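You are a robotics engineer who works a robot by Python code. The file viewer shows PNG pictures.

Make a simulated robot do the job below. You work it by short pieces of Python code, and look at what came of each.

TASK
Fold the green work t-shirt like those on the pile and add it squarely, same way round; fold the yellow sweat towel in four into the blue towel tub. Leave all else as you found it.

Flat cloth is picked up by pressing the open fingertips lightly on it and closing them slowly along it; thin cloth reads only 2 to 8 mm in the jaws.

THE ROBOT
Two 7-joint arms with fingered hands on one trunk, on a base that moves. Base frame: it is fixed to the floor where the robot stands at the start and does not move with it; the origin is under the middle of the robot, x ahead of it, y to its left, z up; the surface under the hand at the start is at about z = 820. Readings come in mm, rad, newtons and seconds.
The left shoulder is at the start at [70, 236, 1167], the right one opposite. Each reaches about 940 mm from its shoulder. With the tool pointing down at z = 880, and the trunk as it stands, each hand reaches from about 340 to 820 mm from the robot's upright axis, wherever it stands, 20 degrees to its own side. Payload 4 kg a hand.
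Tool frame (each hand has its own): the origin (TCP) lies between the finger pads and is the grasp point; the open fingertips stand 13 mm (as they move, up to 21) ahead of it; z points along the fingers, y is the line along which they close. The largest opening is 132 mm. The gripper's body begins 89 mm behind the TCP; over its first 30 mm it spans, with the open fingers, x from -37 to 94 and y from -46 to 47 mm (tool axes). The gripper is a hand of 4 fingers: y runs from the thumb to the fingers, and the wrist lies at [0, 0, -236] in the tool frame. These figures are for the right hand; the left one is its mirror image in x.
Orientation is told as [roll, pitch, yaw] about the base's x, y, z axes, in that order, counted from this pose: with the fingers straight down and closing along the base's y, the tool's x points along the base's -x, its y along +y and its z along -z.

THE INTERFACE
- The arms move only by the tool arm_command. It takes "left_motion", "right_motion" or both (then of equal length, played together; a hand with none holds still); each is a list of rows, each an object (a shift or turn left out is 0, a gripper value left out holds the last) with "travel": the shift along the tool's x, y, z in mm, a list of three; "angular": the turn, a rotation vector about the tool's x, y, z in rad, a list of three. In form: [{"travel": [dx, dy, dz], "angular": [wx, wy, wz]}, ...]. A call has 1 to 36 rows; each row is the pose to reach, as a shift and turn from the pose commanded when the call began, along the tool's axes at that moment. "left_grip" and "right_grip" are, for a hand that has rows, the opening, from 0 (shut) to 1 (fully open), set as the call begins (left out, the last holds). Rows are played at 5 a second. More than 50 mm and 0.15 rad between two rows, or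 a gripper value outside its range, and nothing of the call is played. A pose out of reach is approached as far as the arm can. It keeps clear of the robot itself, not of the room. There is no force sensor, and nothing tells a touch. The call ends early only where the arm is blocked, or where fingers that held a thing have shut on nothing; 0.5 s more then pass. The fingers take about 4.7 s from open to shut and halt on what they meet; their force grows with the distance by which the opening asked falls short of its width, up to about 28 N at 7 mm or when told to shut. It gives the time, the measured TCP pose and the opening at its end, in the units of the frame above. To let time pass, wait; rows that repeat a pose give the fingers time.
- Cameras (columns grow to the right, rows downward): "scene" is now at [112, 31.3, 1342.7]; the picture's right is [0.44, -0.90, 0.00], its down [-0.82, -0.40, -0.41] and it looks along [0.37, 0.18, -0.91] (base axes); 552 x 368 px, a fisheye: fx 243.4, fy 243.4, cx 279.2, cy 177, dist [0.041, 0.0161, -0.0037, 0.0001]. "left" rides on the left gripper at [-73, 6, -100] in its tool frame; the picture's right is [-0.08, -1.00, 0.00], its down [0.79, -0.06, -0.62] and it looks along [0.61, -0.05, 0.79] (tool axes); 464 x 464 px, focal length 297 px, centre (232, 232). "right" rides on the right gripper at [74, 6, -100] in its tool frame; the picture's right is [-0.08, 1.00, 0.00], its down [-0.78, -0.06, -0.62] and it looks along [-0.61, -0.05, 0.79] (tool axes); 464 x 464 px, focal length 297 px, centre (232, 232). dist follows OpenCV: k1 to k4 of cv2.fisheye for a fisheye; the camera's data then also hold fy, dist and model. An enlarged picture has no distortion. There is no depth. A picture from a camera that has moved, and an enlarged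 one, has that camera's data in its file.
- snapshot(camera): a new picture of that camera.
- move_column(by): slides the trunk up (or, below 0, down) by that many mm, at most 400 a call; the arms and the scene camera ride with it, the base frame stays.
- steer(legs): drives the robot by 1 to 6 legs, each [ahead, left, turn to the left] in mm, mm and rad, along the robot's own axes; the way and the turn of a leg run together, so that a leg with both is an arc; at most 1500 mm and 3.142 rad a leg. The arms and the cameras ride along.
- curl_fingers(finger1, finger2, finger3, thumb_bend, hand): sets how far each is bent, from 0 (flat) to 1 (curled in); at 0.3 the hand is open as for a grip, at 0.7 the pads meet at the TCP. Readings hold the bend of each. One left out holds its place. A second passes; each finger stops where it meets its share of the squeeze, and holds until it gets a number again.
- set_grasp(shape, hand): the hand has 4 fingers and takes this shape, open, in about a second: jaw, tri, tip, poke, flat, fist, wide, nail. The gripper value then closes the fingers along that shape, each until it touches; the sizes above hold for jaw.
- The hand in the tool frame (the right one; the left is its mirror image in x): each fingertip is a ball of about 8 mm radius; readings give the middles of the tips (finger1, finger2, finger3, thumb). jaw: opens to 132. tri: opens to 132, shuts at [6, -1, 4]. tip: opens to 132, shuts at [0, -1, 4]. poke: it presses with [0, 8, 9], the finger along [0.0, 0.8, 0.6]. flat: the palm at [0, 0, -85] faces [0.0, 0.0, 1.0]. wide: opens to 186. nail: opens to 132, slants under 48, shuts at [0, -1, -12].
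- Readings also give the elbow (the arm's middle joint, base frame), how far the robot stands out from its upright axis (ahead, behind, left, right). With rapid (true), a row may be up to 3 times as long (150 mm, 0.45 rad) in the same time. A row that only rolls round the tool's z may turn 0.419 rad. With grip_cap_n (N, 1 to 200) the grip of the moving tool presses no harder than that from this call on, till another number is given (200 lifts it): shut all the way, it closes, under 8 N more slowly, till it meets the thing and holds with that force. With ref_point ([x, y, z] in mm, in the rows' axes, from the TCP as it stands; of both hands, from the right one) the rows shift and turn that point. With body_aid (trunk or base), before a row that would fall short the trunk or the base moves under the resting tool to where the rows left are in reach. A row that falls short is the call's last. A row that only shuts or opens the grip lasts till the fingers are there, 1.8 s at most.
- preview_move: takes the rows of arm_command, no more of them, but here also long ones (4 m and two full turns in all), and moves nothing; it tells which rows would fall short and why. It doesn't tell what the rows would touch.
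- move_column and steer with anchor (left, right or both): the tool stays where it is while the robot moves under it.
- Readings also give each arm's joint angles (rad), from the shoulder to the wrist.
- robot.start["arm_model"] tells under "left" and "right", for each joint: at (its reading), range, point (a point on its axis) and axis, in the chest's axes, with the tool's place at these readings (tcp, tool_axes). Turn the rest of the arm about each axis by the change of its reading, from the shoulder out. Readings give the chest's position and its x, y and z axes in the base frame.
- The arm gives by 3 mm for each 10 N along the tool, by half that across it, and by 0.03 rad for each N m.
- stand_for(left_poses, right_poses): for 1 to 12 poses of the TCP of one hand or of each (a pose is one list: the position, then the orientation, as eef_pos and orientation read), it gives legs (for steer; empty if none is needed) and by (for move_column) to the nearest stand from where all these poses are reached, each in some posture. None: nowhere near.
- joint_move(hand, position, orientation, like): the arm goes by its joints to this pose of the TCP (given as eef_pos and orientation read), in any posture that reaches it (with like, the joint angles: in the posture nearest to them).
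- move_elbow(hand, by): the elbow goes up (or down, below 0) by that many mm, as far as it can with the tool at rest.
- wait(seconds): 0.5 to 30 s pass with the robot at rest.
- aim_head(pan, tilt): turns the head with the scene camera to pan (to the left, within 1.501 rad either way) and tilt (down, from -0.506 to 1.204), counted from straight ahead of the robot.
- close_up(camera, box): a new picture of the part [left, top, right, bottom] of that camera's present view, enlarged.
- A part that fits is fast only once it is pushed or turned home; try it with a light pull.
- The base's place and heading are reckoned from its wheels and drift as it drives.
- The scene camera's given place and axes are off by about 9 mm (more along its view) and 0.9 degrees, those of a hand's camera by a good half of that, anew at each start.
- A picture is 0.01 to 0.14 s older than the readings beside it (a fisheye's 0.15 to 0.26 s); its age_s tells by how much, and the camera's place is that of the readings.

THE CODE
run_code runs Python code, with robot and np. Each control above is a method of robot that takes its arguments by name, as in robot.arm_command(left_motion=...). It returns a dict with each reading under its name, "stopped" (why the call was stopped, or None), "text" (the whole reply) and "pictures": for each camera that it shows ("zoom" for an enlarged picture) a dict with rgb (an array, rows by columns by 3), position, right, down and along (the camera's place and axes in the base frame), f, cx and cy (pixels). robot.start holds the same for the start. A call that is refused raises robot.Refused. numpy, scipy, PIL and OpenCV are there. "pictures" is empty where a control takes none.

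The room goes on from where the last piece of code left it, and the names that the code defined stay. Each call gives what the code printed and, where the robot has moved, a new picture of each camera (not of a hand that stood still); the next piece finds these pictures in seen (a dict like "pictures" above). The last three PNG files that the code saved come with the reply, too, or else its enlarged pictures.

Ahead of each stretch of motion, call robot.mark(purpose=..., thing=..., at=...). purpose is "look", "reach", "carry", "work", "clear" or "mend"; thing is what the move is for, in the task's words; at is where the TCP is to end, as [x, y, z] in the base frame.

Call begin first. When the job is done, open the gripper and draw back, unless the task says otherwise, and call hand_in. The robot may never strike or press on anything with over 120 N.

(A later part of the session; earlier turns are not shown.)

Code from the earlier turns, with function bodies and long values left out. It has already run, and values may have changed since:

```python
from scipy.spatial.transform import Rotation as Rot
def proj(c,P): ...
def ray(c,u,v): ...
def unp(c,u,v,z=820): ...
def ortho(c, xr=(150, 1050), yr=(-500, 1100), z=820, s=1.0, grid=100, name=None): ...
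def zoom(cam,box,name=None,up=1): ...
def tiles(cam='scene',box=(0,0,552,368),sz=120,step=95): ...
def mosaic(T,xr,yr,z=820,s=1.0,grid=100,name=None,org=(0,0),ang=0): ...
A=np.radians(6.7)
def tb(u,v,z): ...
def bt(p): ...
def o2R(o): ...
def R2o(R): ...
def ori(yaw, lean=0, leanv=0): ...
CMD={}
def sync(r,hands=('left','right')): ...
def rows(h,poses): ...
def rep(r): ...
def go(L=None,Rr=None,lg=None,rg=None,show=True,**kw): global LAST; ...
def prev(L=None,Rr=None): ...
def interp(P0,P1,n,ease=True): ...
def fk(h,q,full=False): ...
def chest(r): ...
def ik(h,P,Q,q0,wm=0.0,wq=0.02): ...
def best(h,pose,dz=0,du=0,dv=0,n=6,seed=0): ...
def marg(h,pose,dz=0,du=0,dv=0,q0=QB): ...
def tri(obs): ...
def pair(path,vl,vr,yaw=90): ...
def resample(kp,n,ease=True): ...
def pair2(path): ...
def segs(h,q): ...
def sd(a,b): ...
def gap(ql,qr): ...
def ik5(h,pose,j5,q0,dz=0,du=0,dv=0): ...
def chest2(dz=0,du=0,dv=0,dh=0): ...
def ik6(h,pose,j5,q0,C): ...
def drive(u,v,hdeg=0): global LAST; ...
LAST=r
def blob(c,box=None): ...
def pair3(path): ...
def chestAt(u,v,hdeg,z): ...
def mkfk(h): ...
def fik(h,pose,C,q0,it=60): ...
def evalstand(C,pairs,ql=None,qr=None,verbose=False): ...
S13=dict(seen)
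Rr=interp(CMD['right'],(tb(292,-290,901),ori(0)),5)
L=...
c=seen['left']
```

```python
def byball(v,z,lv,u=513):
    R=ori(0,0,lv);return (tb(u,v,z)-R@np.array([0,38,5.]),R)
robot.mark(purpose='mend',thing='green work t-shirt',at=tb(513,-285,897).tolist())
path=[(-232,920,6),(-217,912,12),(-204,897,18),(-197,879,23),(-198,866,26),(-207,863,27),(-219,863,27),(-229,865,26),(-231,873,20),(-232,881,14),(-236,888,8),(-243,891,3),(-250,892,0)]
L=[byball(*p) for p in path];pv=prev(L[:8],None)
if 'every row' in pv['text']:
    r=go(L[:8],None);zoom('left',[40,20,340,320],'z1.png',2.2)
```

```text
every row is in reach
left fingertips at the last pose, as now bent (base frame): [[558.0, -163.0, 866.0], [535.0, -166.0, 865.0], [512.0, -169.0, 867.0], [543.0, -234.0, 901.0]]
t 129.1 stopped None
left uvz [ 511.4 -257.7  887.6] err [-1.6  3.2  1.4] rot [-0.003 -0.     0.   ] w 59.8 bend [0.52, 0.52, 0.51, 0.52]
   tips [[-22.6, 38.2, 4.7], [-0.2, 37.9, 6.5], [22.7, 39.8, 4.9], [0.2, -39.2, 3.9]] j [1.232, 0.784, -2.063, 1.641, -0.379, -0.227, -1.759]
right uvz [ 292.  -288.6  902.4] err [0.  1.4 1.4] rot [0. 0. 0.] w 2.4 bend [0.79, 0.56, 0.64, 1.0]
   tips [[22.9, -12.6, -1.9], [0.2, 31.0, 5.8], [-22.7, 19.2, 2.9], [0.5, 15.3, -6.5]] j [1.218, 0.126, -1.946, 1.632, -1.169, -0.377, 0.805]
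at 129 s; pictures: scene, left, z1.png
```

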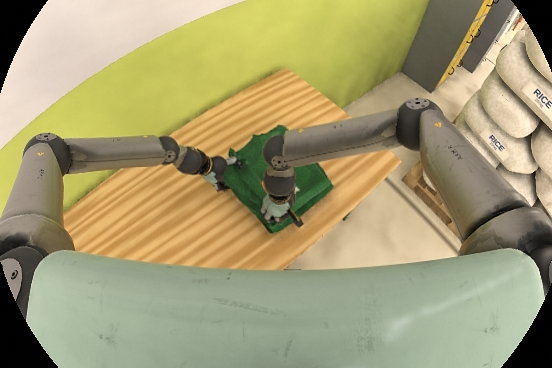

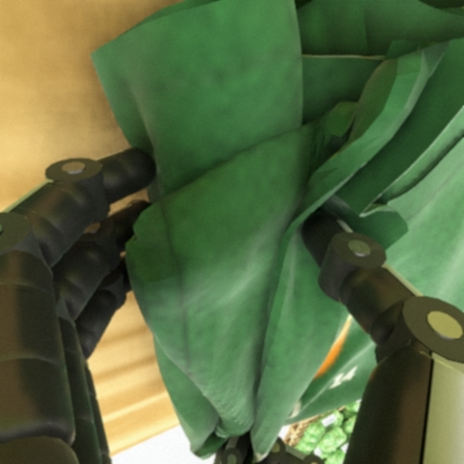

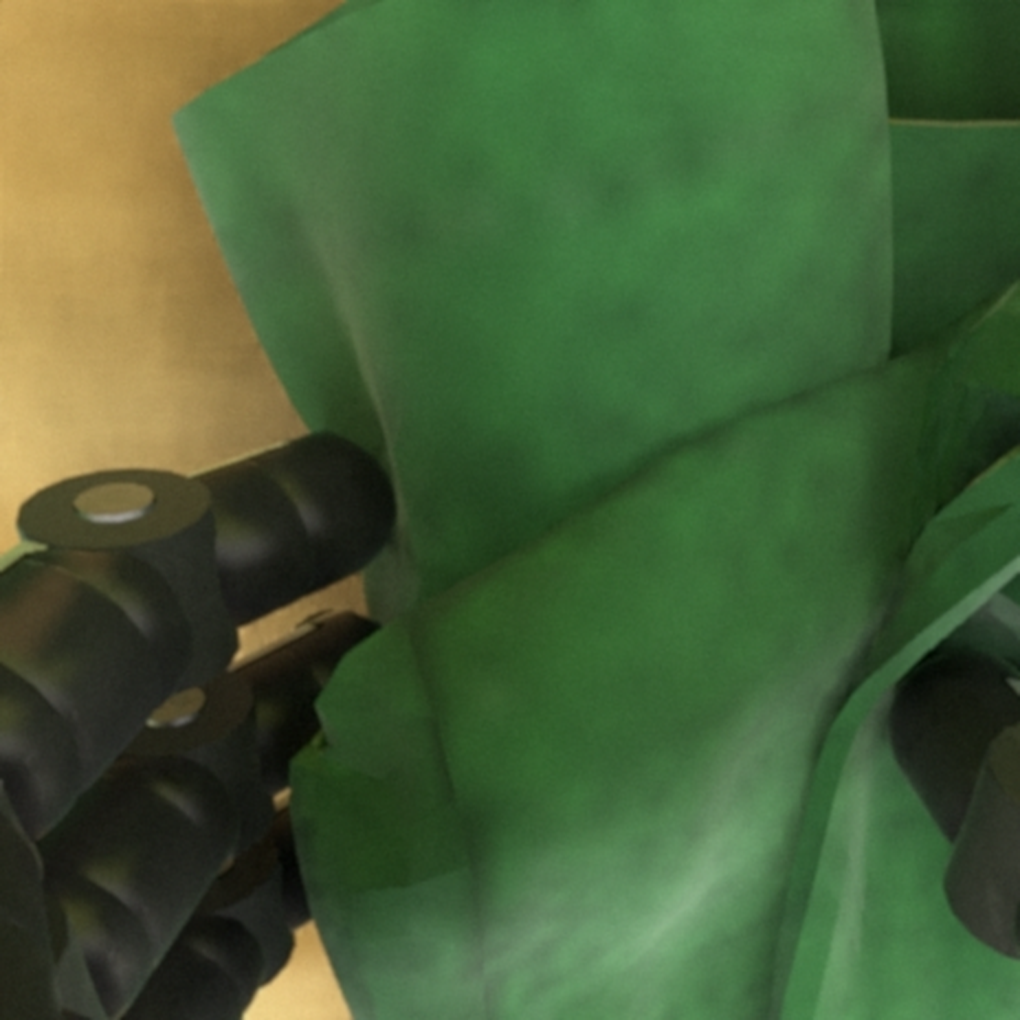

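```python
path=[(-214,866,28),(-198,864,30),(-192,854,34),(-194,845,39),(-203,843,41),(-216,843,41),(-228,845,40),(-231,853,35),(-231,863,29)]
L=[byball(*p) for p in path];pv=prev(L,None)
if 'every row' in pv['text']:
    r=go(L,None);zoom('left',[40,20,340,320],'z1.png',2.2)
```

```text
every row is in reach
left fingertips at the last pose, as now bent (base frame): [[558.0, -165.0, 864.0], [535.0, -168.0, 864.0], [512.0, -169.0, 864.0], [543.0, -234.0, 903.0]]
t 132.2 stopped None
left uvz [ 511.7 -259.3  886.9] err [-1.3  2.5  1.1] rot [-0.002  0.002 -0.002] w 59.2 bend [0.52, 0.52, 0.52, 0.52]
   tips [[-22.6, 38.2, 4.7], [-0.2, 37.9, 6.5], [23.0, 38.2, 4.6], [0.2, -39.2, 3.9]] j [1.199, 0.81, -2.047, 1.641, -0.316, -0.213, -1.806]
right uvz [ 291.8 -289.   902.3] err [-0.2  1.   1.3] rot [0. 0. 0.] w 2.4 bend [0.79, 0.56, 0.64, 0.99]
   tips [[22.9, -12.6, -1.9], [0.2, 31.0, 5.8], [-22.7, 19.2, 2.9], [-0.6, 16.1, -6.5]] j [1.218, 0.126, -1.948, 1.632, -1.169, -0.377, 0.803]
at 132 s; pictures: scene, z1.png
```

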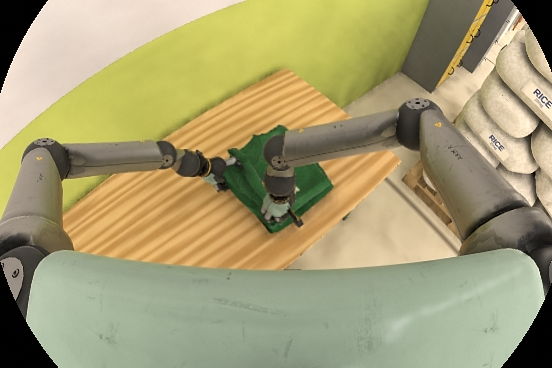

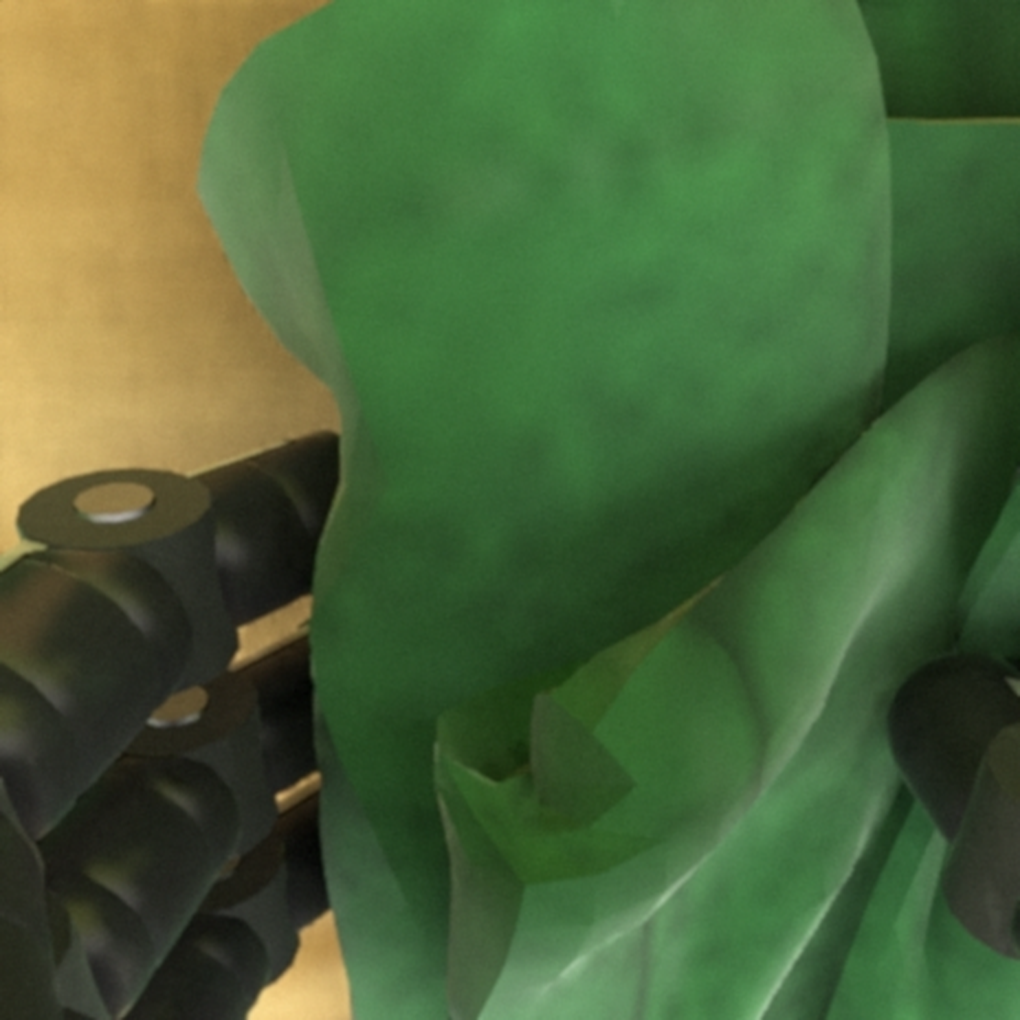

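```python
path=[(-232,872,22),(-233,881,15),(-237,888,9),(-245,892,4),(-254,892.5,2)]
L=[byball(*p) for p in path];r=go(L,None);zoom('left',[40,20,340,320],'z1.png',2.2)
```

```text
t 133.8 stopped None
left uvz [ 511.5 -290.3  901.3] err [-1.5  1.5  2.5] rot [-0.004  0.002 -0.002] w 58.8 bend [0.52, 0.52, 0.52, 0.52]
   tips [[-22.6, 38.2, 4.7], [-0.2, 37.9, 6.5], [23.0, 38.2, 4.6], [0.2, -39.2, 3.9]] j [1.356, 0.398, -2.042, 1.34, -0.948, -0.077, -1.485]
right uvz [ 291.7 -289.1  902.3] err [-0.3  0.9  1.3] rot [0. 0. 0.] w 2.4 bend [0.79, 0.56, 0.64, 1.0]
   tips [[22.9, -12.6, -1.9], [0.2, 31.0, 5.8], [-22.7, 19.2, 2.9], [0.0, 14.8, -6.1]] j [1.216, 0.124, -1.948, 1.63, -1.168, -0.379, 0.805]
at 134 s; pictures: scene, left, z1.png
```

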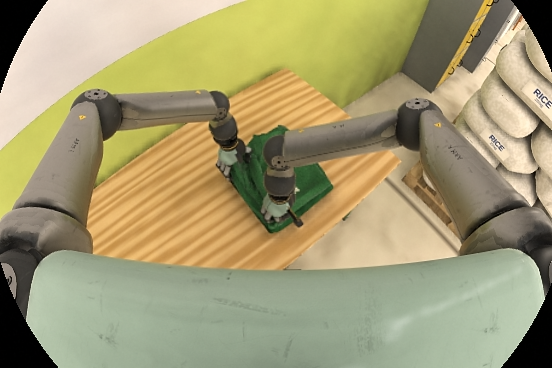

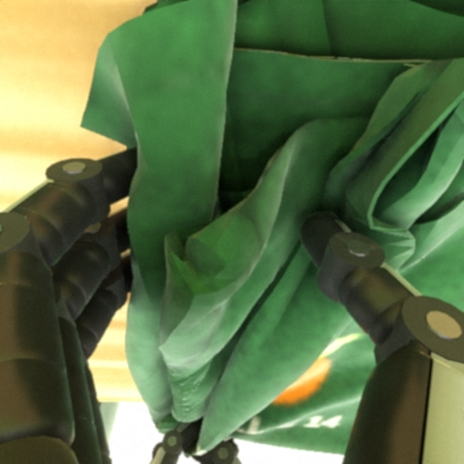

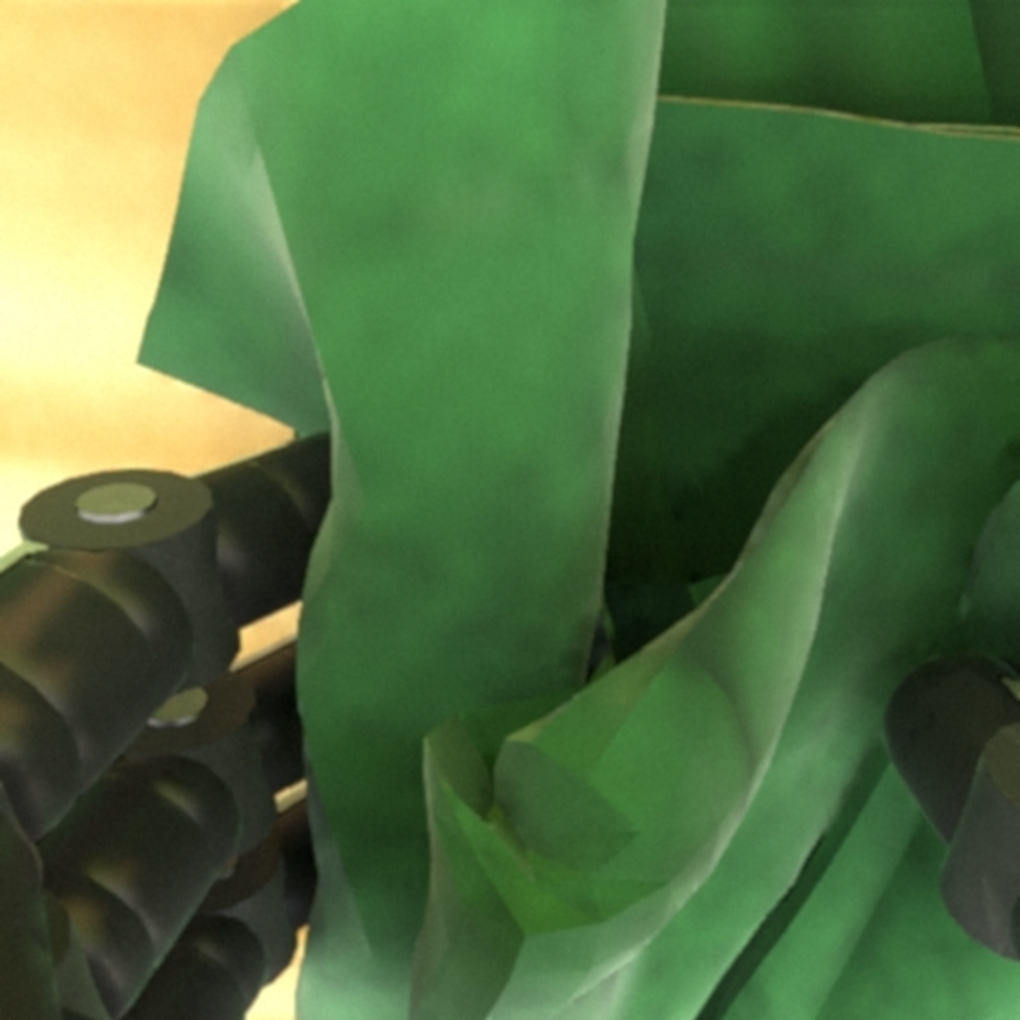

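```python
P=(tb(513,-292,898.5),ori(0,0,1))
r=go([P]*12,None,lg=0)
L=interp(CMD['left'],(tb(517,-310,965),ori(0,0,2)),6);Rr=interp(CMD['right'],(tb(291,-312,965),ori(0,0,2)),6)
r=go(L,Rr)
zoom('left',[40,0,360,320],'z1.png',2.2);zoom('scene',[195,100,345,250],'z3.png',2);
```

```text
t 136.7 stopped None
left uvz [ 511.2 -289.4  901.7] err [-1.8  2.6  3.2] rot [-0.005  0.    -0.004] w 6.0 bend [0.71, 0.7, 0.7, 0.63]
   tips [[-23.1, 5.0, 5.9], [0.8, 7.5, 6.9], [23.5, 6.3, 7.0], [0.1, -23.7, 4.8]] j [1.358, 0.384, -2.046, 1.325, -0.965, -0.07, -1.484]
right uvz [ 291.6 -289.1  902.4] err [-0.4  0.9  1.4] rot [0. 0. 0.] w 2.4 bend [0.79, 0.56, 0.64, 1.0]
   tips [[22.9, -12.6, -1.9], [0.2, 31.0, 5.8], [-22.7, 19.2, 2.9], [0.0, 14.8, -6.1]] j [1.216, 0.124, -1.948, 1.63, -1.168, -0.379, 0.803]
t 139.2 stopped None
left uvz [ 515.6 -308.   966.3] err [-1.4  2.   1.3] rot [-0.    -0.002 -0.005] w 7.0 bend [0.72, 0.7, 0.72, 0.63]
   tips [[-23.0, 2.7, 2.9], [0.8, 7.5, 6.9], [22.6, 2.4, 4.0], [-0.2, -19.8, 3.1]] j [1.47, 0.41, -1.99, 1.422, -1.068, -0.038, -1.429]
right uvz [ 290.8 -310.   965.2] err [-0.2  2.   0.2] rot [-0.007  0.002 -0.002] w 2.4 bend [0.79, 0.56, 0.64, 1.0]
   tips [[22.9, -12.6, -1.9], [0.6, 31.6, 4.0], [-22.7, 19.2, 2.9], [0.0, 14.8, -6.1]] j [1.382, 0.147, -1.944, 1.789, -1.253, -0.293, 0.948]
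at 139 s; pictures: scene, right, left, z1.png, z3.png
```

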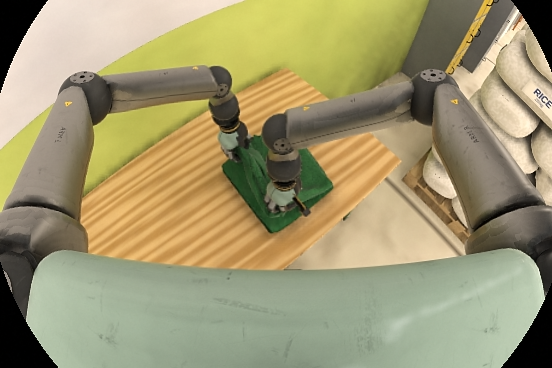

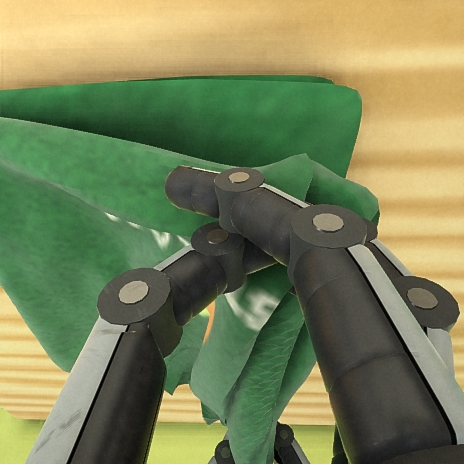

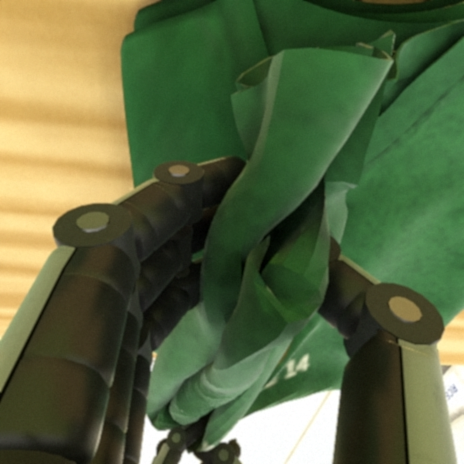

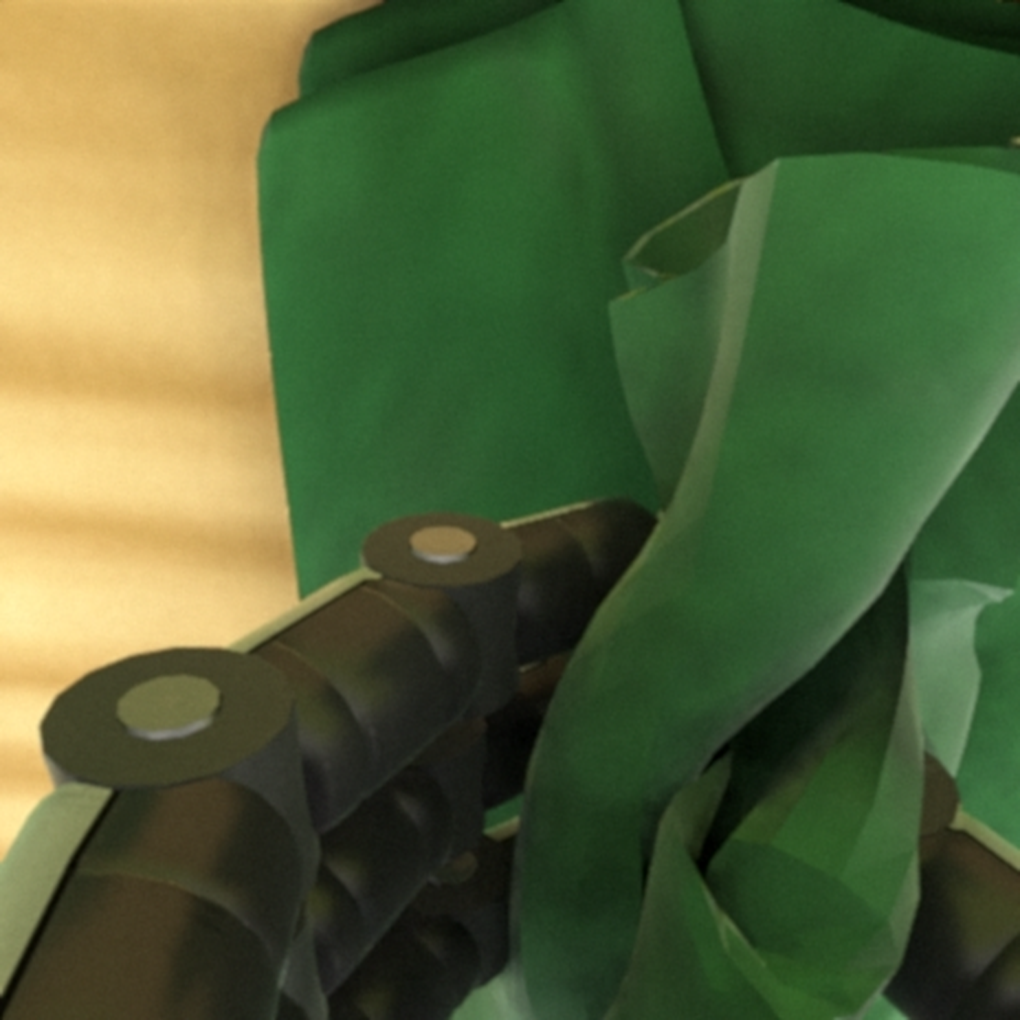

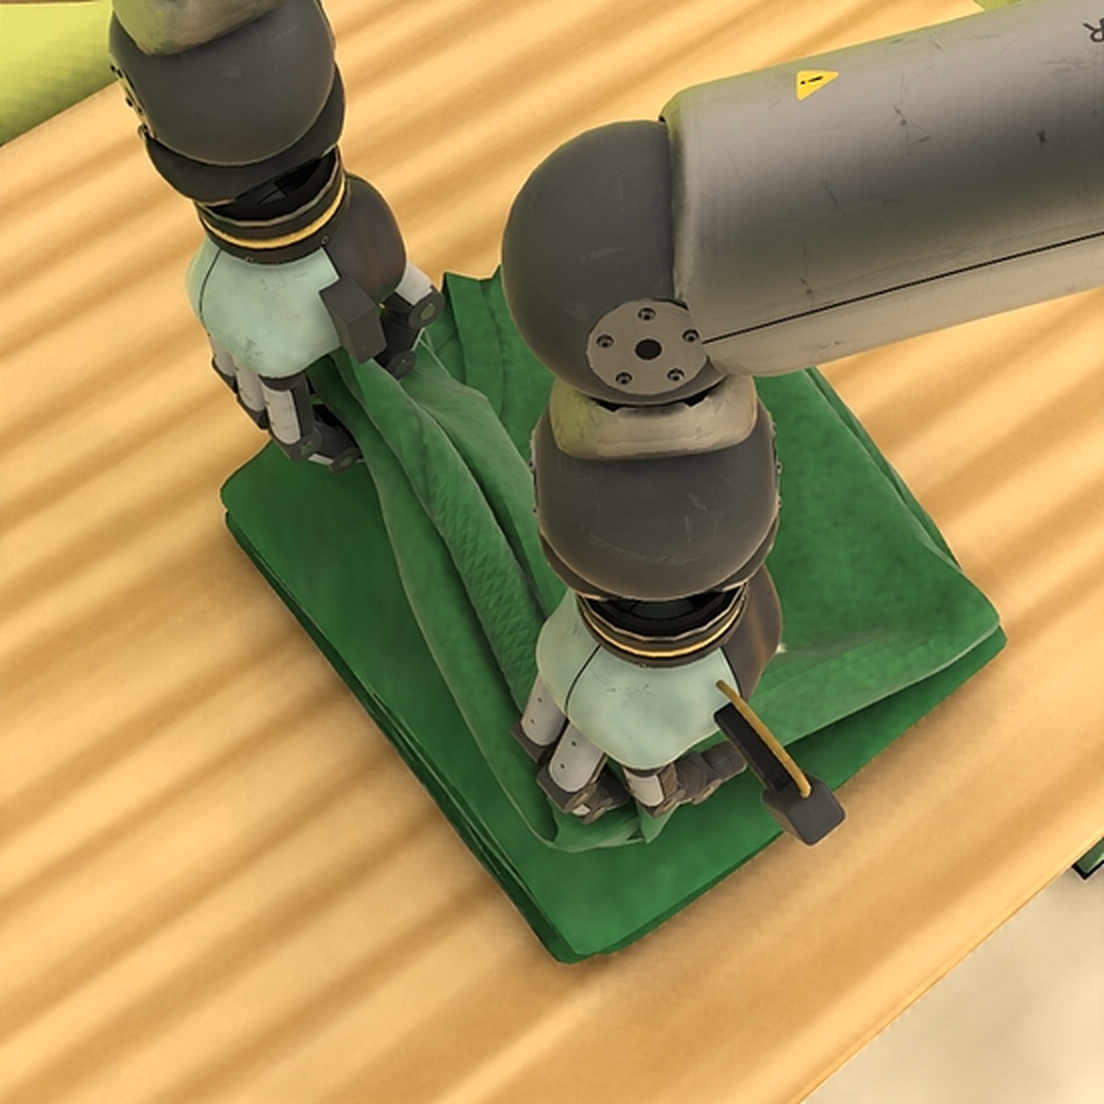

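```python
def pair4(path,uf=517,un=291):
    L=[];Rr=[]
    for v,z,l,lv,du in path:
        L.append((tb(uf+du,v,z),ori(0,l,lv)));Rr.append((tb(un+du,v,z),ori(0,l,lv)))
    return L,Rr
kp=np.array([(-311,965,0,2,0),(-340,1040,-2,5,5),(-350,1120,-5,9,15),(-330,1210,-8,14,30),(-290,1290,-11,18,45),(-260,1325,-12,20,50)])
L,Rr=pair4(resample(kp,18));pv=prev(L,Rr)
robot.mark(purpose='mend',thing='green work t-shirt',at=L[-1][0].tolist())
if 'every row' in pv['text']:
    r=go(L,Rr);zoom('scene',[160,50,370,260],'z3.png',2);
```

```text
every row is in reach
left fingertips at the last pose, as now bent (base frame): [[615.0, -186.0, 1327.0], [593.0, -185.0, 1318.0], [571.0, -191.0, 1317.0], [594.0, -208.0, 1330.0]]
right fingertips at the last pose, as now bent (base frame): [[346.0, -231.0, 1327.0], [368.0, -188.0, 1310.0], [391.0, -197.0, 1321.0], [366.0, -200.0, 1326.0]]
t 144.0 stopped None
left uvz [ 565.5 -256.7 1326.6] err [-1.5  3.3  1.6] rot [-0.002  0.006 -0.002] w 7.1 bend [0.73, 0.7, 0.73, 0.63]
   tips [[-22.6, 1.4, 4.0], [0.0, 7.2, 6.1], [23.1, 0.5, 3.7], [-0.2, -19.8, 3.1]] j [2.246, 0.853, -1.934, 1.995, -1.236, 0.18, -1.321]
right uvz [ 340.1 -256.8 1325.7] err [-0.9  3.2  0.7] rot [-0.001 -0.002  0.002] w 2.2 bend [0.79, 0.56, 0.64, 1.0]
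   tips [[22.9, -12.6, -1.9], [-0.2, 31.1, 5.2], [-22.7, 19.2, 2.9], [0.0, 14.8, -6.1]] j [2.505, -0.129, -1.763, 2.002, -1.225, 0.456, 1.435]
at 144 s; pictures: scene, right, left, z3.png
```

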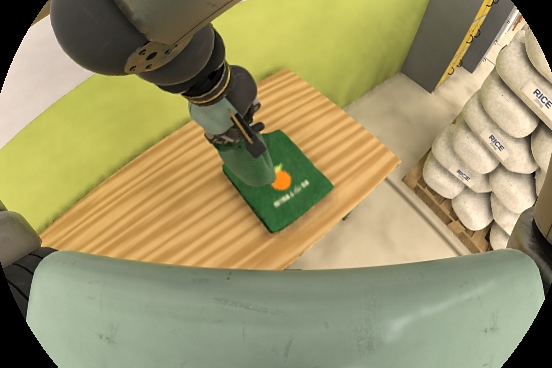

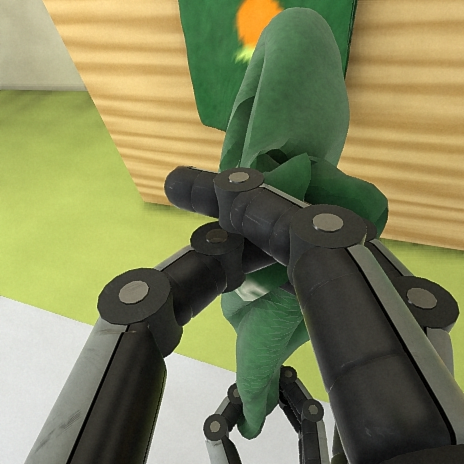

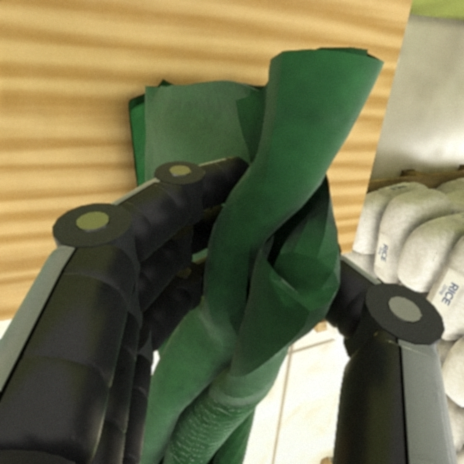

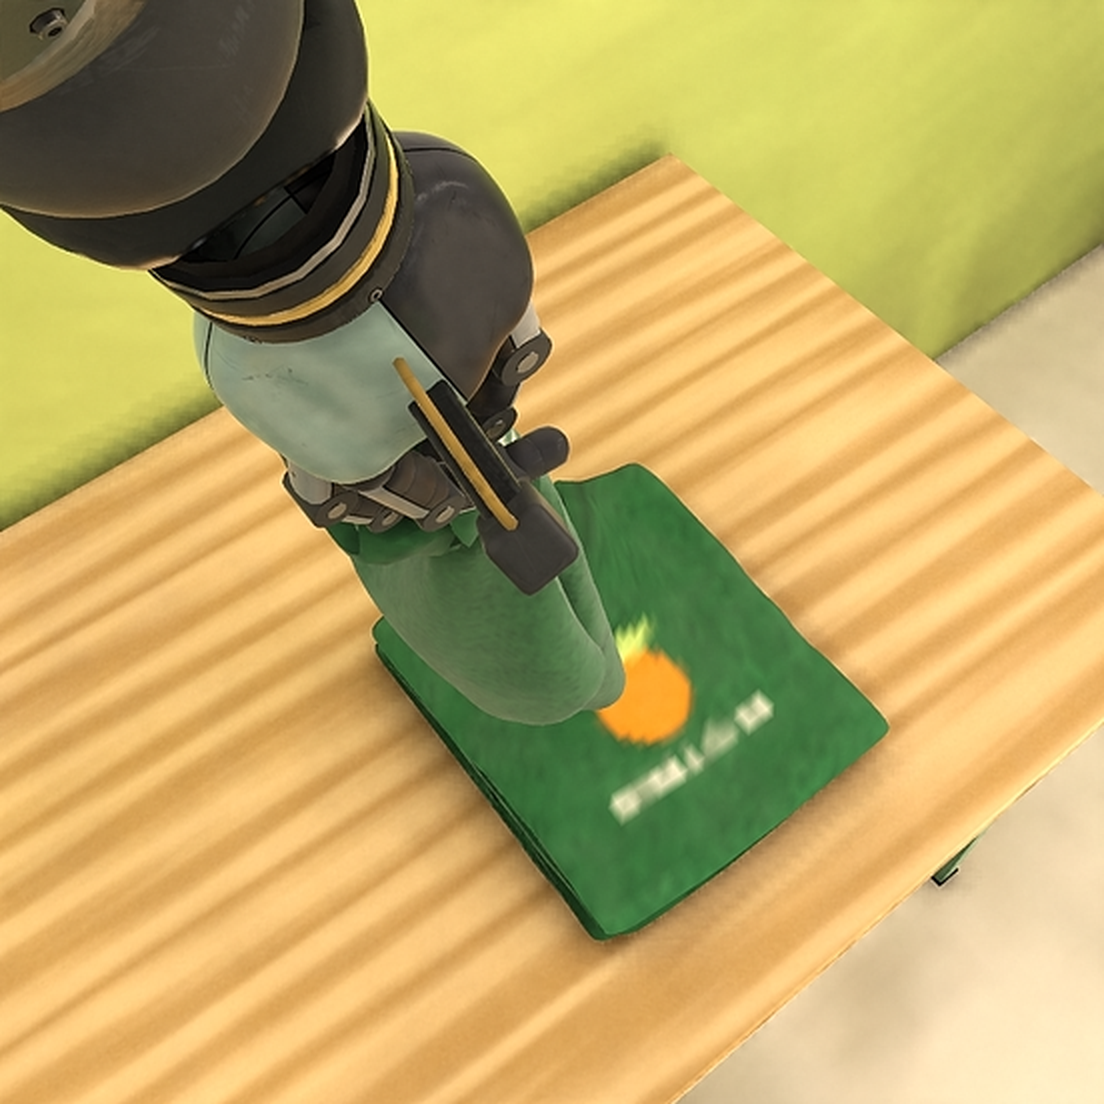

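```python
def base_now():
    x,y,h=LAST['robot x, y, heading'];b=bt([x,y,0]);return b[0],b[1],np.degrees(h-A)
def swing(c1,th1,Rend,n,half=None):
    # move the pair rigidly: centre to c1 (table frame), turn by th1 deg, hands to Rend
    pl,pr=bt(CMD['left'][0]),bt(CMD['right'][0]);c0=(pl+pr)/2;e0=(pl-pr)/2
    h0=np.linalg.norm(e0);half=half or h0
    Rz1=Rot.from_euler('z',th1,degrees=True).as_matrix()
    out={'left':[],'right':[]}
    for i in range(1,n+1):
        t=i/n;s=3*t*t-2*t**3;Rz=Rot.from_euler('z',th1*s,degrees=True).as_matrix();c=c0+(np.array(c1)-c0)*s;e=Rz@e0*(1+(half/h0-1)*s)
        for h,sg in(('left',1),('right',-1)):
            rv=Rot.from_matrix(Rz1.T@Rend@CMD[h][1].T).as_rotvec()
            out[h].append((tb(*(c+sg*e)),Rz@Rot.from_rotvec(rv*s).as_matrix()@CMD[h][1]))
    return out['left'],out['right']
def rori(hdeg,yaw,lean=0,leanv=0): return Rot.from_euler('z',hdeg,degrees=True).as_matrix()@ori(yaw,lean,leanv)
bu,bv,hd=base_now();hr=np.radians(hd)
L,Rr=swing((bu+680*np.cos(hr),bv+680*np.sin(hr),1335),90+hd,rori(hd,90,-30),14)
pv=prev(L,Rr)
robot.mark(purpose='mend',thing='green work t-shirt',at=L[-1][0].tolist())
if 'every row' in pv['text']:
    r=go(L,Rr);zoom('scene',[180,20,380,220],'z3.png',2);
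```

```text
every row is in reach
left fingertips at the last pose, as now bent (base frame): [[648.0, -313.0, 1333.0], [632.0, -330.0, 1328.0], [623.0, -352.0, 1333.0], [649.0, -341.0, 1344.0]]
right fingertips at the last pose, as now bent (base frame): [[509.0, -547.0, 1345.0], [492.0, -509.0, 1317.0], [513.0, -495.0, 1324.0], [499.0, -514.0, 1334.0]]
t 149.6 stopped None
left uvz [ 591.  -403.4 1336.7] err [-1.3  3.1  1.7] rot [-0.003 -0.002 -0.005] w 7.0 bend [0.73, 0.7, 0.73, 0.63]
   tips [[-23.1, 0.5, 3.9], [0.0, 7.2, 6.1], [23.1, 0.5, 3.7], [-0.2, -19.8, 3.1]] j [2.14, 0.408, -1.93, 1.604, -1.223, 0.024, -0.375]
right uvz [ 448.1 -578.6 1335.9] err [-0.4  2.2  0.9] rot [-0.004 -0.001 -0.003] w 2.0 bend [0.79, 0.56, 0.65, 1.0]
   tips [[22.9, -12.6, -1.9], [-0.2, 31.1, 5.2], [-23.1, 17.2, 2.7], [0.0, 14.8, -6.1]] j [2.33, 0.304, -2.241, 1.644, -0.958, 0.176, -0.253]
at 150 s; pictures: scene, right, left, z3.png
```

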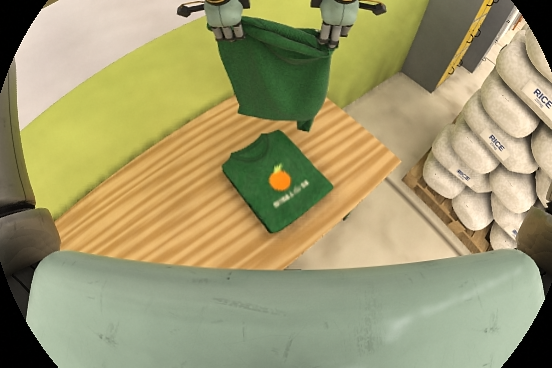

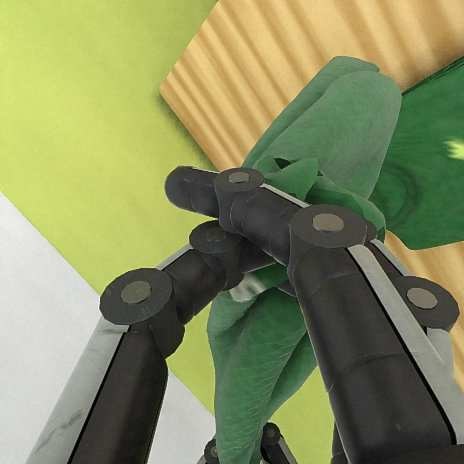

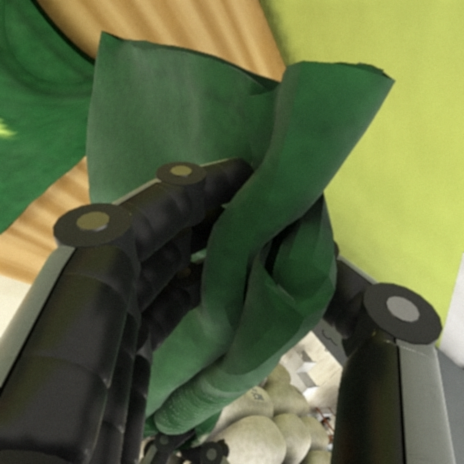

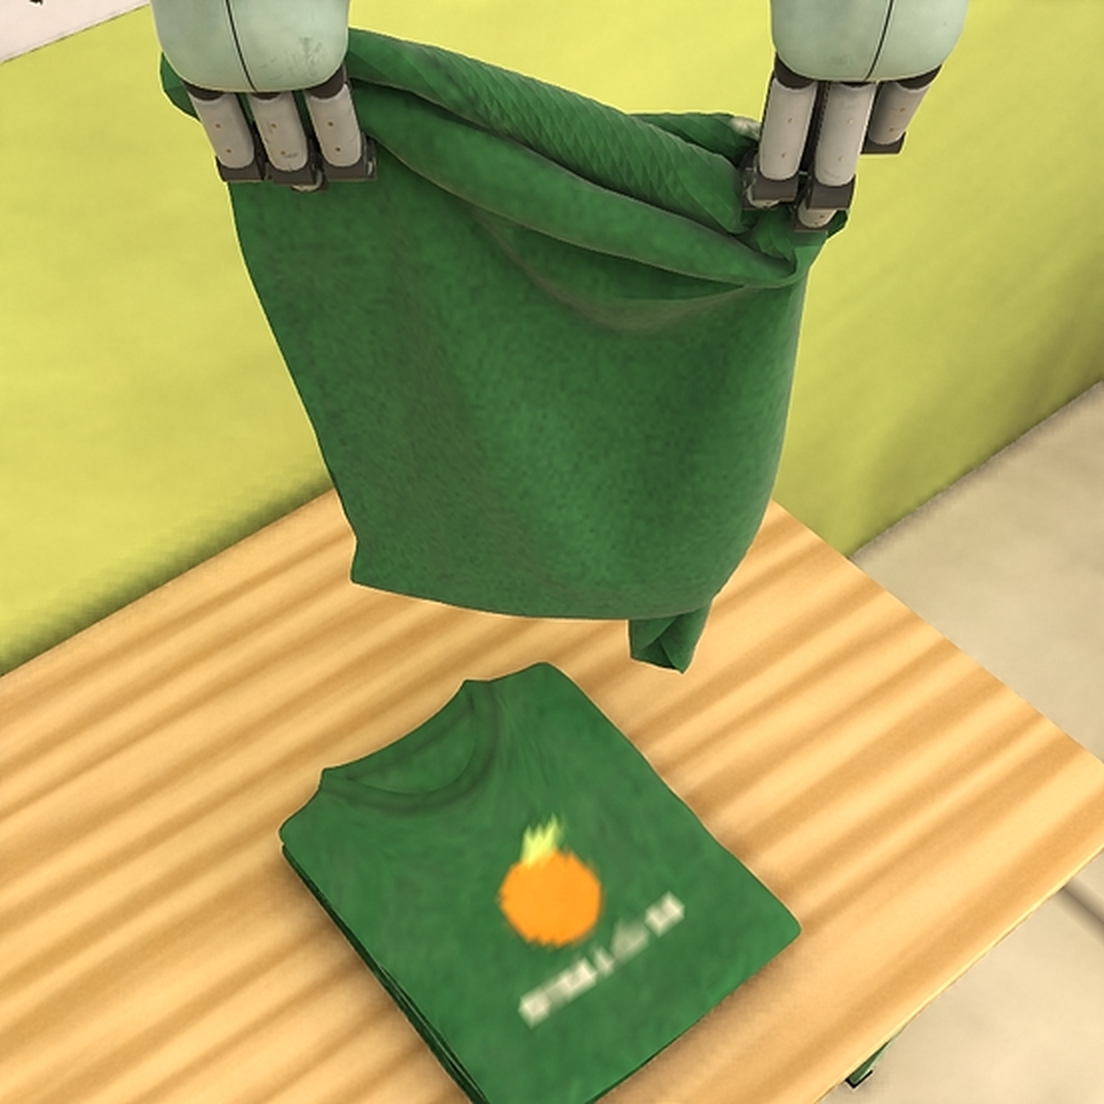

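```python
robot.mark(purpose='mend',thing='green work t-shirt',at=tb(640,243,1335).tolist())
r=drive(-40,130,0);sync(r)
zoom('scene',[180,20,380,220],'z3.png',2)
pl,pr=bt(CMD['left'][0]),bt(CMD['right'][0]);VCc=(pl[1]+pr[1])/2;HF=np.linalg.norm(pl-pr)/2;print(VCc,HF)
def pair5(path):
    return [(tb(u,VCc+HF+sp,z),ori(90,l)) for u,z,l,sp in path],[(tb(u,VCc-HF-sp,z),ori(90,l)) for u,z,l,sp in path]
kp=np.array([(641,1336,-30,0),(700,1325,-31,1),(748,1296,-32,2),(755,1262,-32,3),(728,1222,-31,3),(640,1125,-28,3),(530,1020,-26,3),(430,925,-25,3),(365,872,-28,3),(335,856,-30,3)])
pp=resample(kp,30);L,Rr=pair5(pp);pv=prev(L,Rr)
```

```text
base [-40.  137.4   0. ] -1.14 None
t 152.5 stopped None
left uvz [ 644.   238.3 1337.7] err [1.9 1.5 2.7] rot [-0.003 -0.001  0.008] w 6.5 bend [0.73, 0.7, 0.73, 0.64]
   tips [[-23.1, 0.4, 2.2], [-0.3, 6.0, 7.1], [23.1, 0.5, 3.7], [-0.4, -18.1, 2.7]] j [2.14, 0.405, -1.93, 1.599, -1.229, 0.028, -0.374]
right uvz [ 642.3   11.8 1336.8] err [4.7 1.  1.8] rot [-0.002 -0.005  0.002] w 1.9 bend [0.79, 0.56, 0.65, 0.99]
   tips [[22.9, -12.6, -1.9], [-0.2, 31.1, 5.2], [-23.1, 16.5, 2.2], [0.7, 15.5, -7.5]] j [2.33, 0.304, -2.241, 1.641, -0.958, 0.176, -0.253]
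125.06921135999455 113.22644346617975
every row is in reach
left fingertips at the last pose, as now bent (base frame): [[304.0, 303.0, 853.0], [302.0, 280.0, 846.0], [309.0, 257.0, 851.0], [322.0, 282.0, 862.0]]
right fingertips at the last pose, as now bent (base frame): [[345.0, 28.0, 864.0], [308.0, 46.0, 836.0], [317.0, 70.0, 845.0], [315.0, 47.0, 854.0]]
at 153 s; pictures: scene, right, left, z3.png
```

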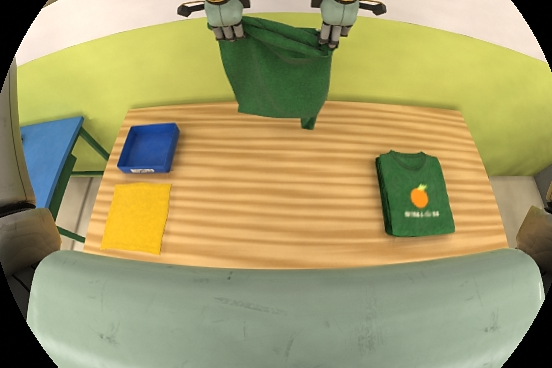

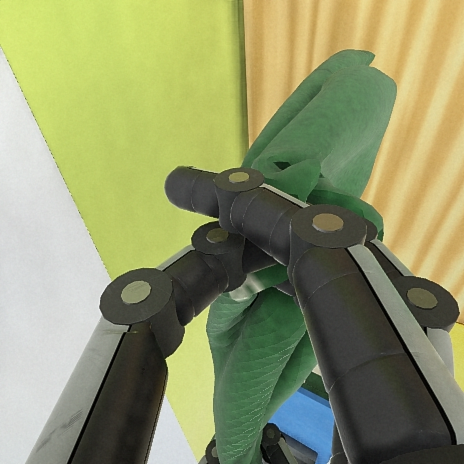

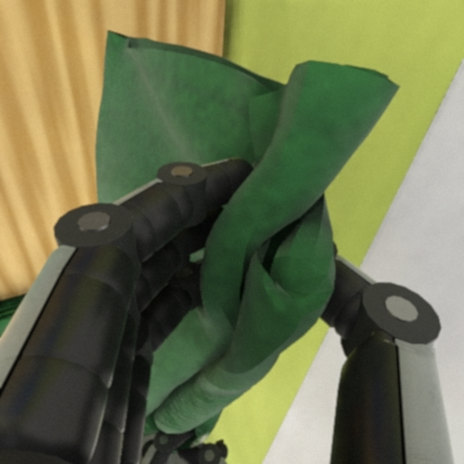

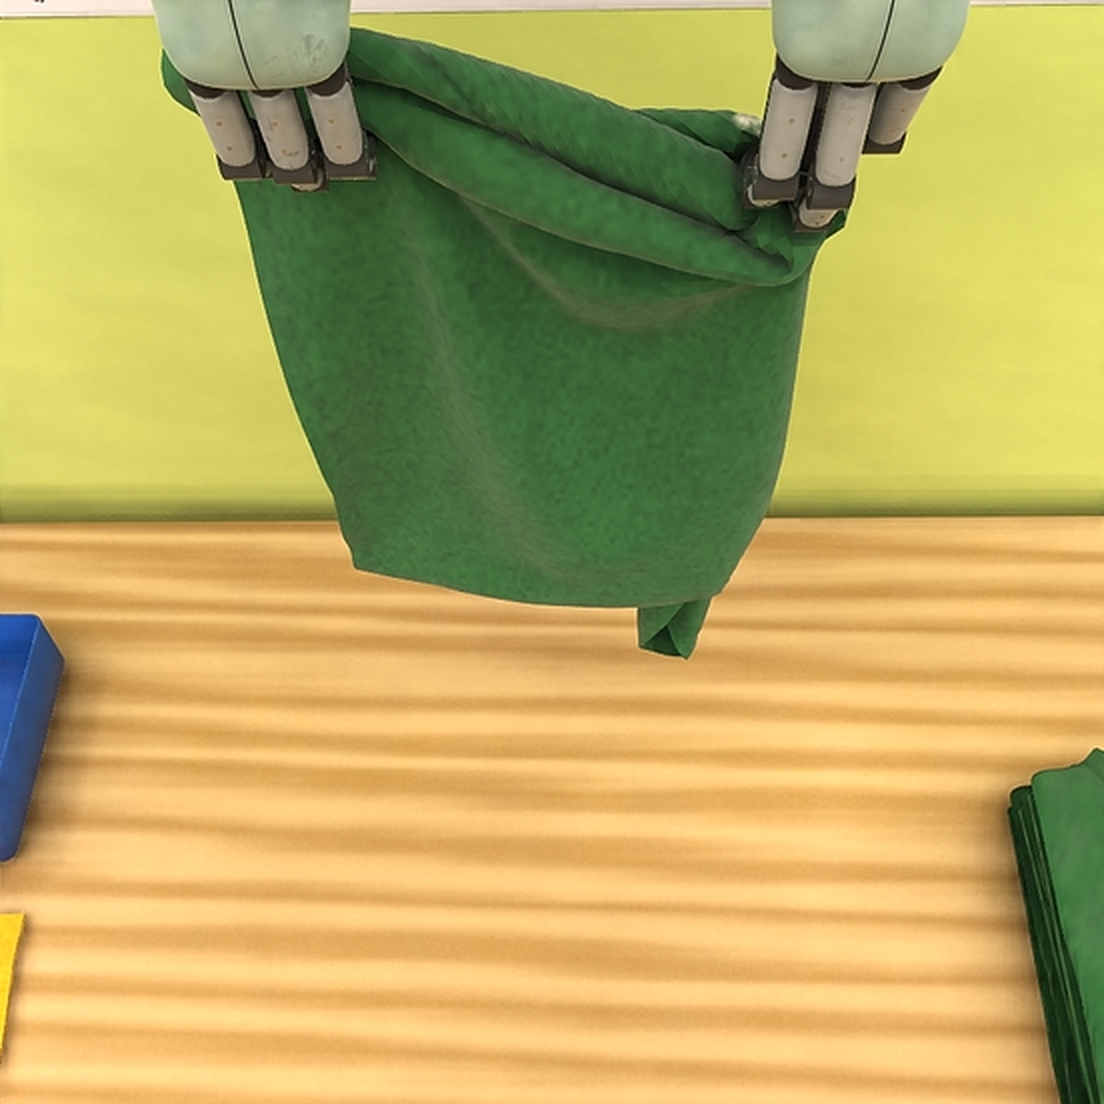

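```python
robot.mark(purpose='mend',thing='green work t-shirt',at=L[-1][0].tolist())
r=go(L,Rr)
T8=tiles(box=(200,90,370,270))
mosaic(T8,(200,920),(-200,480),z=828,s=1.5,grid=50,ang=A,name='m2.png');
```

```text
t 160.7 stopped None
left uvz [335.8 242.4 855. ] err [ 0.8  1.1 -1. ] rot [-0.003 -0.     0.   ] w 6.5 bend [0.73, 0.69, 0.73, 0.64]
   tips [[-23.1, 0.4, 2.2], [0.2, 8.3, 6.9], [23.1, 0.5, 3.7], [-0.4, -18.1, 2.7]] j [1.14, 0.374, -2.337, 1.911, -0.586, -1.176, -0.284]
right uvz [335.8  10.  855.5] err [ 0.8  1.2 -0.5] rot [-0.002  0.001 -0.002] w 1.9 bend [0.79, 0.56, 0.66, 1.0]
   tips [[22.9, -12.6, -1.9], [-0.2, 31.1, 5.2], [-23.1, 16.5, 2.2], [0.7, 15.5, -7.5]] j [1.138, 0.428, -2.34, 1.923, -0.456, -1.169, -0.463]
at 161 s; pictures: scene, right, left, m2.png
```

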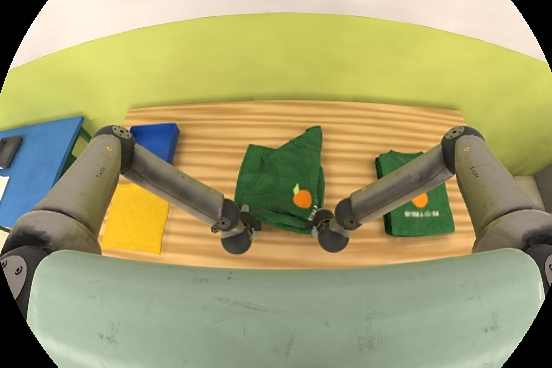

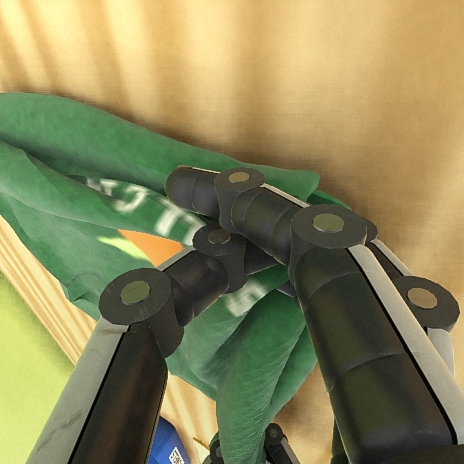

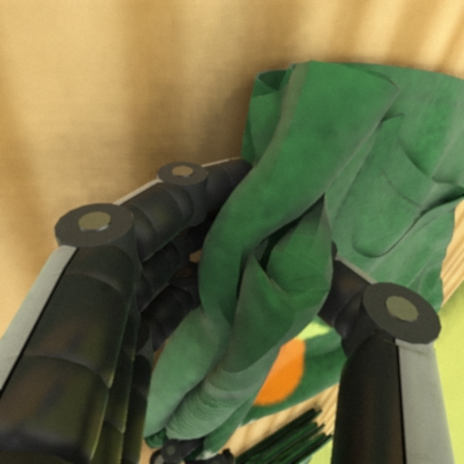

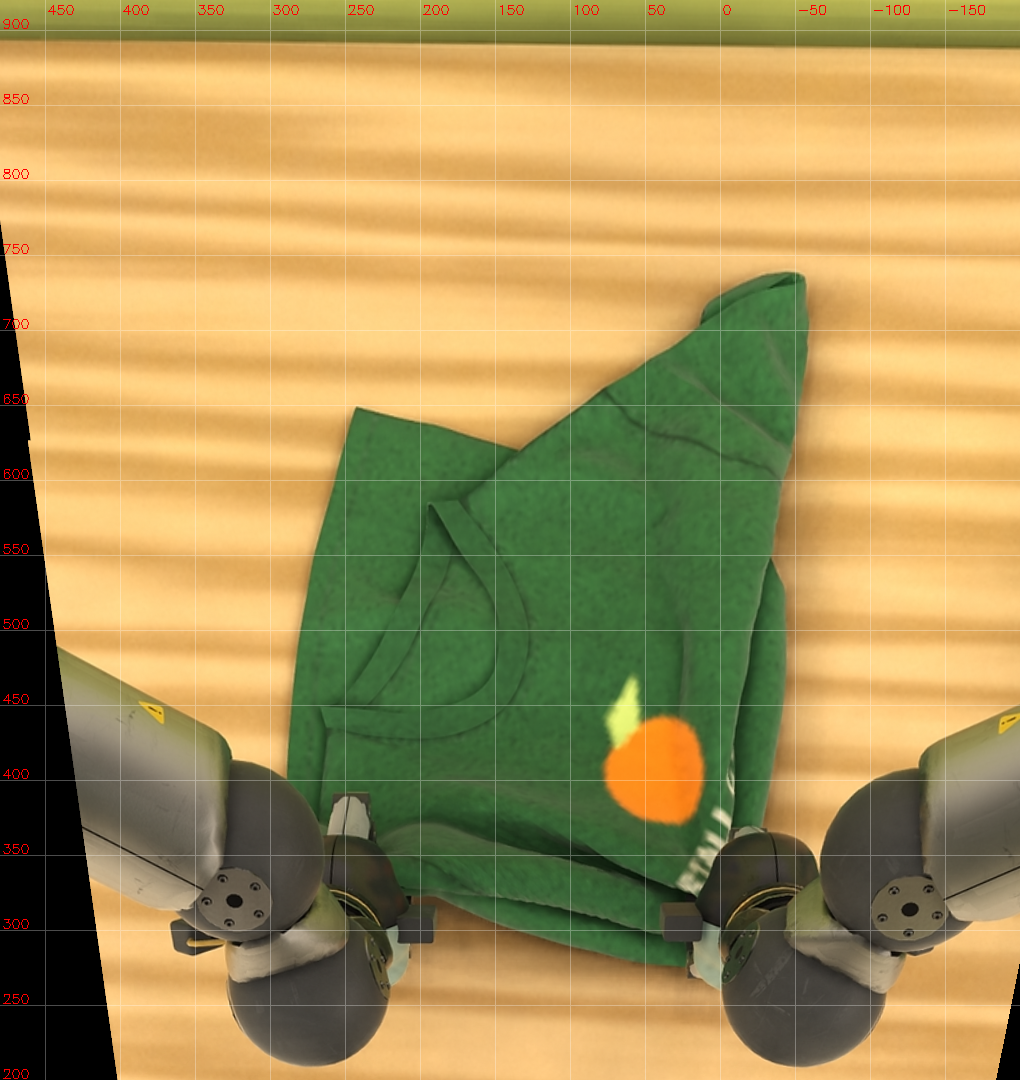

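```python
robot.mark(purpose='mend',thing='green work t-shirt',at=tb(330,330,990).tolist())
path=[(335,856,-30,0),(334,857,-30,0),(333,858,-30,0),(331,860,-30,0),(328,863,-29,0),(324,868,-28,0),(319,876,-26,0),(314,888,-23,2),(311,905,-19,8),(312,928,-14,25),(318,953,-9,50),(326,975,-4,75),(333,990,0,90)]
L,Rr=pair5(path);pv=prev(L,Rr)
if 'every row' in pv['text']:
    r=go(L,Rr,lg=0.45,rg=0.45)
    T8=tiles(box=(200,90,370,270))
    mosaic(T8,(200,800),(-150,400),z=828,s=1.9,grid=50,ang=A,name='m2.png');
```

```text
every row is in reach
left fingertips at the last pose, as now bent (base frame): [[290.0, 389.0, 986.0], [285.0, 365.0, 982.0], [295.0, 343.0, 985.0], [311.0, 368.0, 986.0]]
right fingertips at the last pose, as now bent (base frame): [[356.0, -59.0, 991.0], [310.0, -41.0, 984.0], [321.0, -17.0, 987.0], [325.0, -40.0, 996.0]]
t 164.0 stopped None
left uvz [333.9 329.  989. ] err [ 0.9  0.7 -1. ] rot [-0.    -0.004 -0.002] w 59.7 bend [0.52, 0.52, 0.52, 0.52]
   tips [[-23.1, 38.4, 5.1], [-0.4, 37.8, 4.9], [23.0, 38.3, 5.1], [0.4, -40.3, 2.7]] j [1.349, 0.81, -1.869, 2.152, -1.26, -0.384, -0.248]
right uvz [334.1 -77.3 989.3] err [ 1.1  0.9 -0.7] rot [0.003 0.    0.003] w 58.8 bend [0.52, 0.52, 0.52, 0.52]
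   tips [[23.5, 37.5, 5.6], [0.3, 37.9, 5.3], [-22.7, 38.0, 5.3], [-0.1, -39.0, 3.6]] j [1.332, 0.829, -1.836, 2.129, -1.269, -0.37, -0.328]
at 164 s; pictures: scene, right, left, m2.png
```

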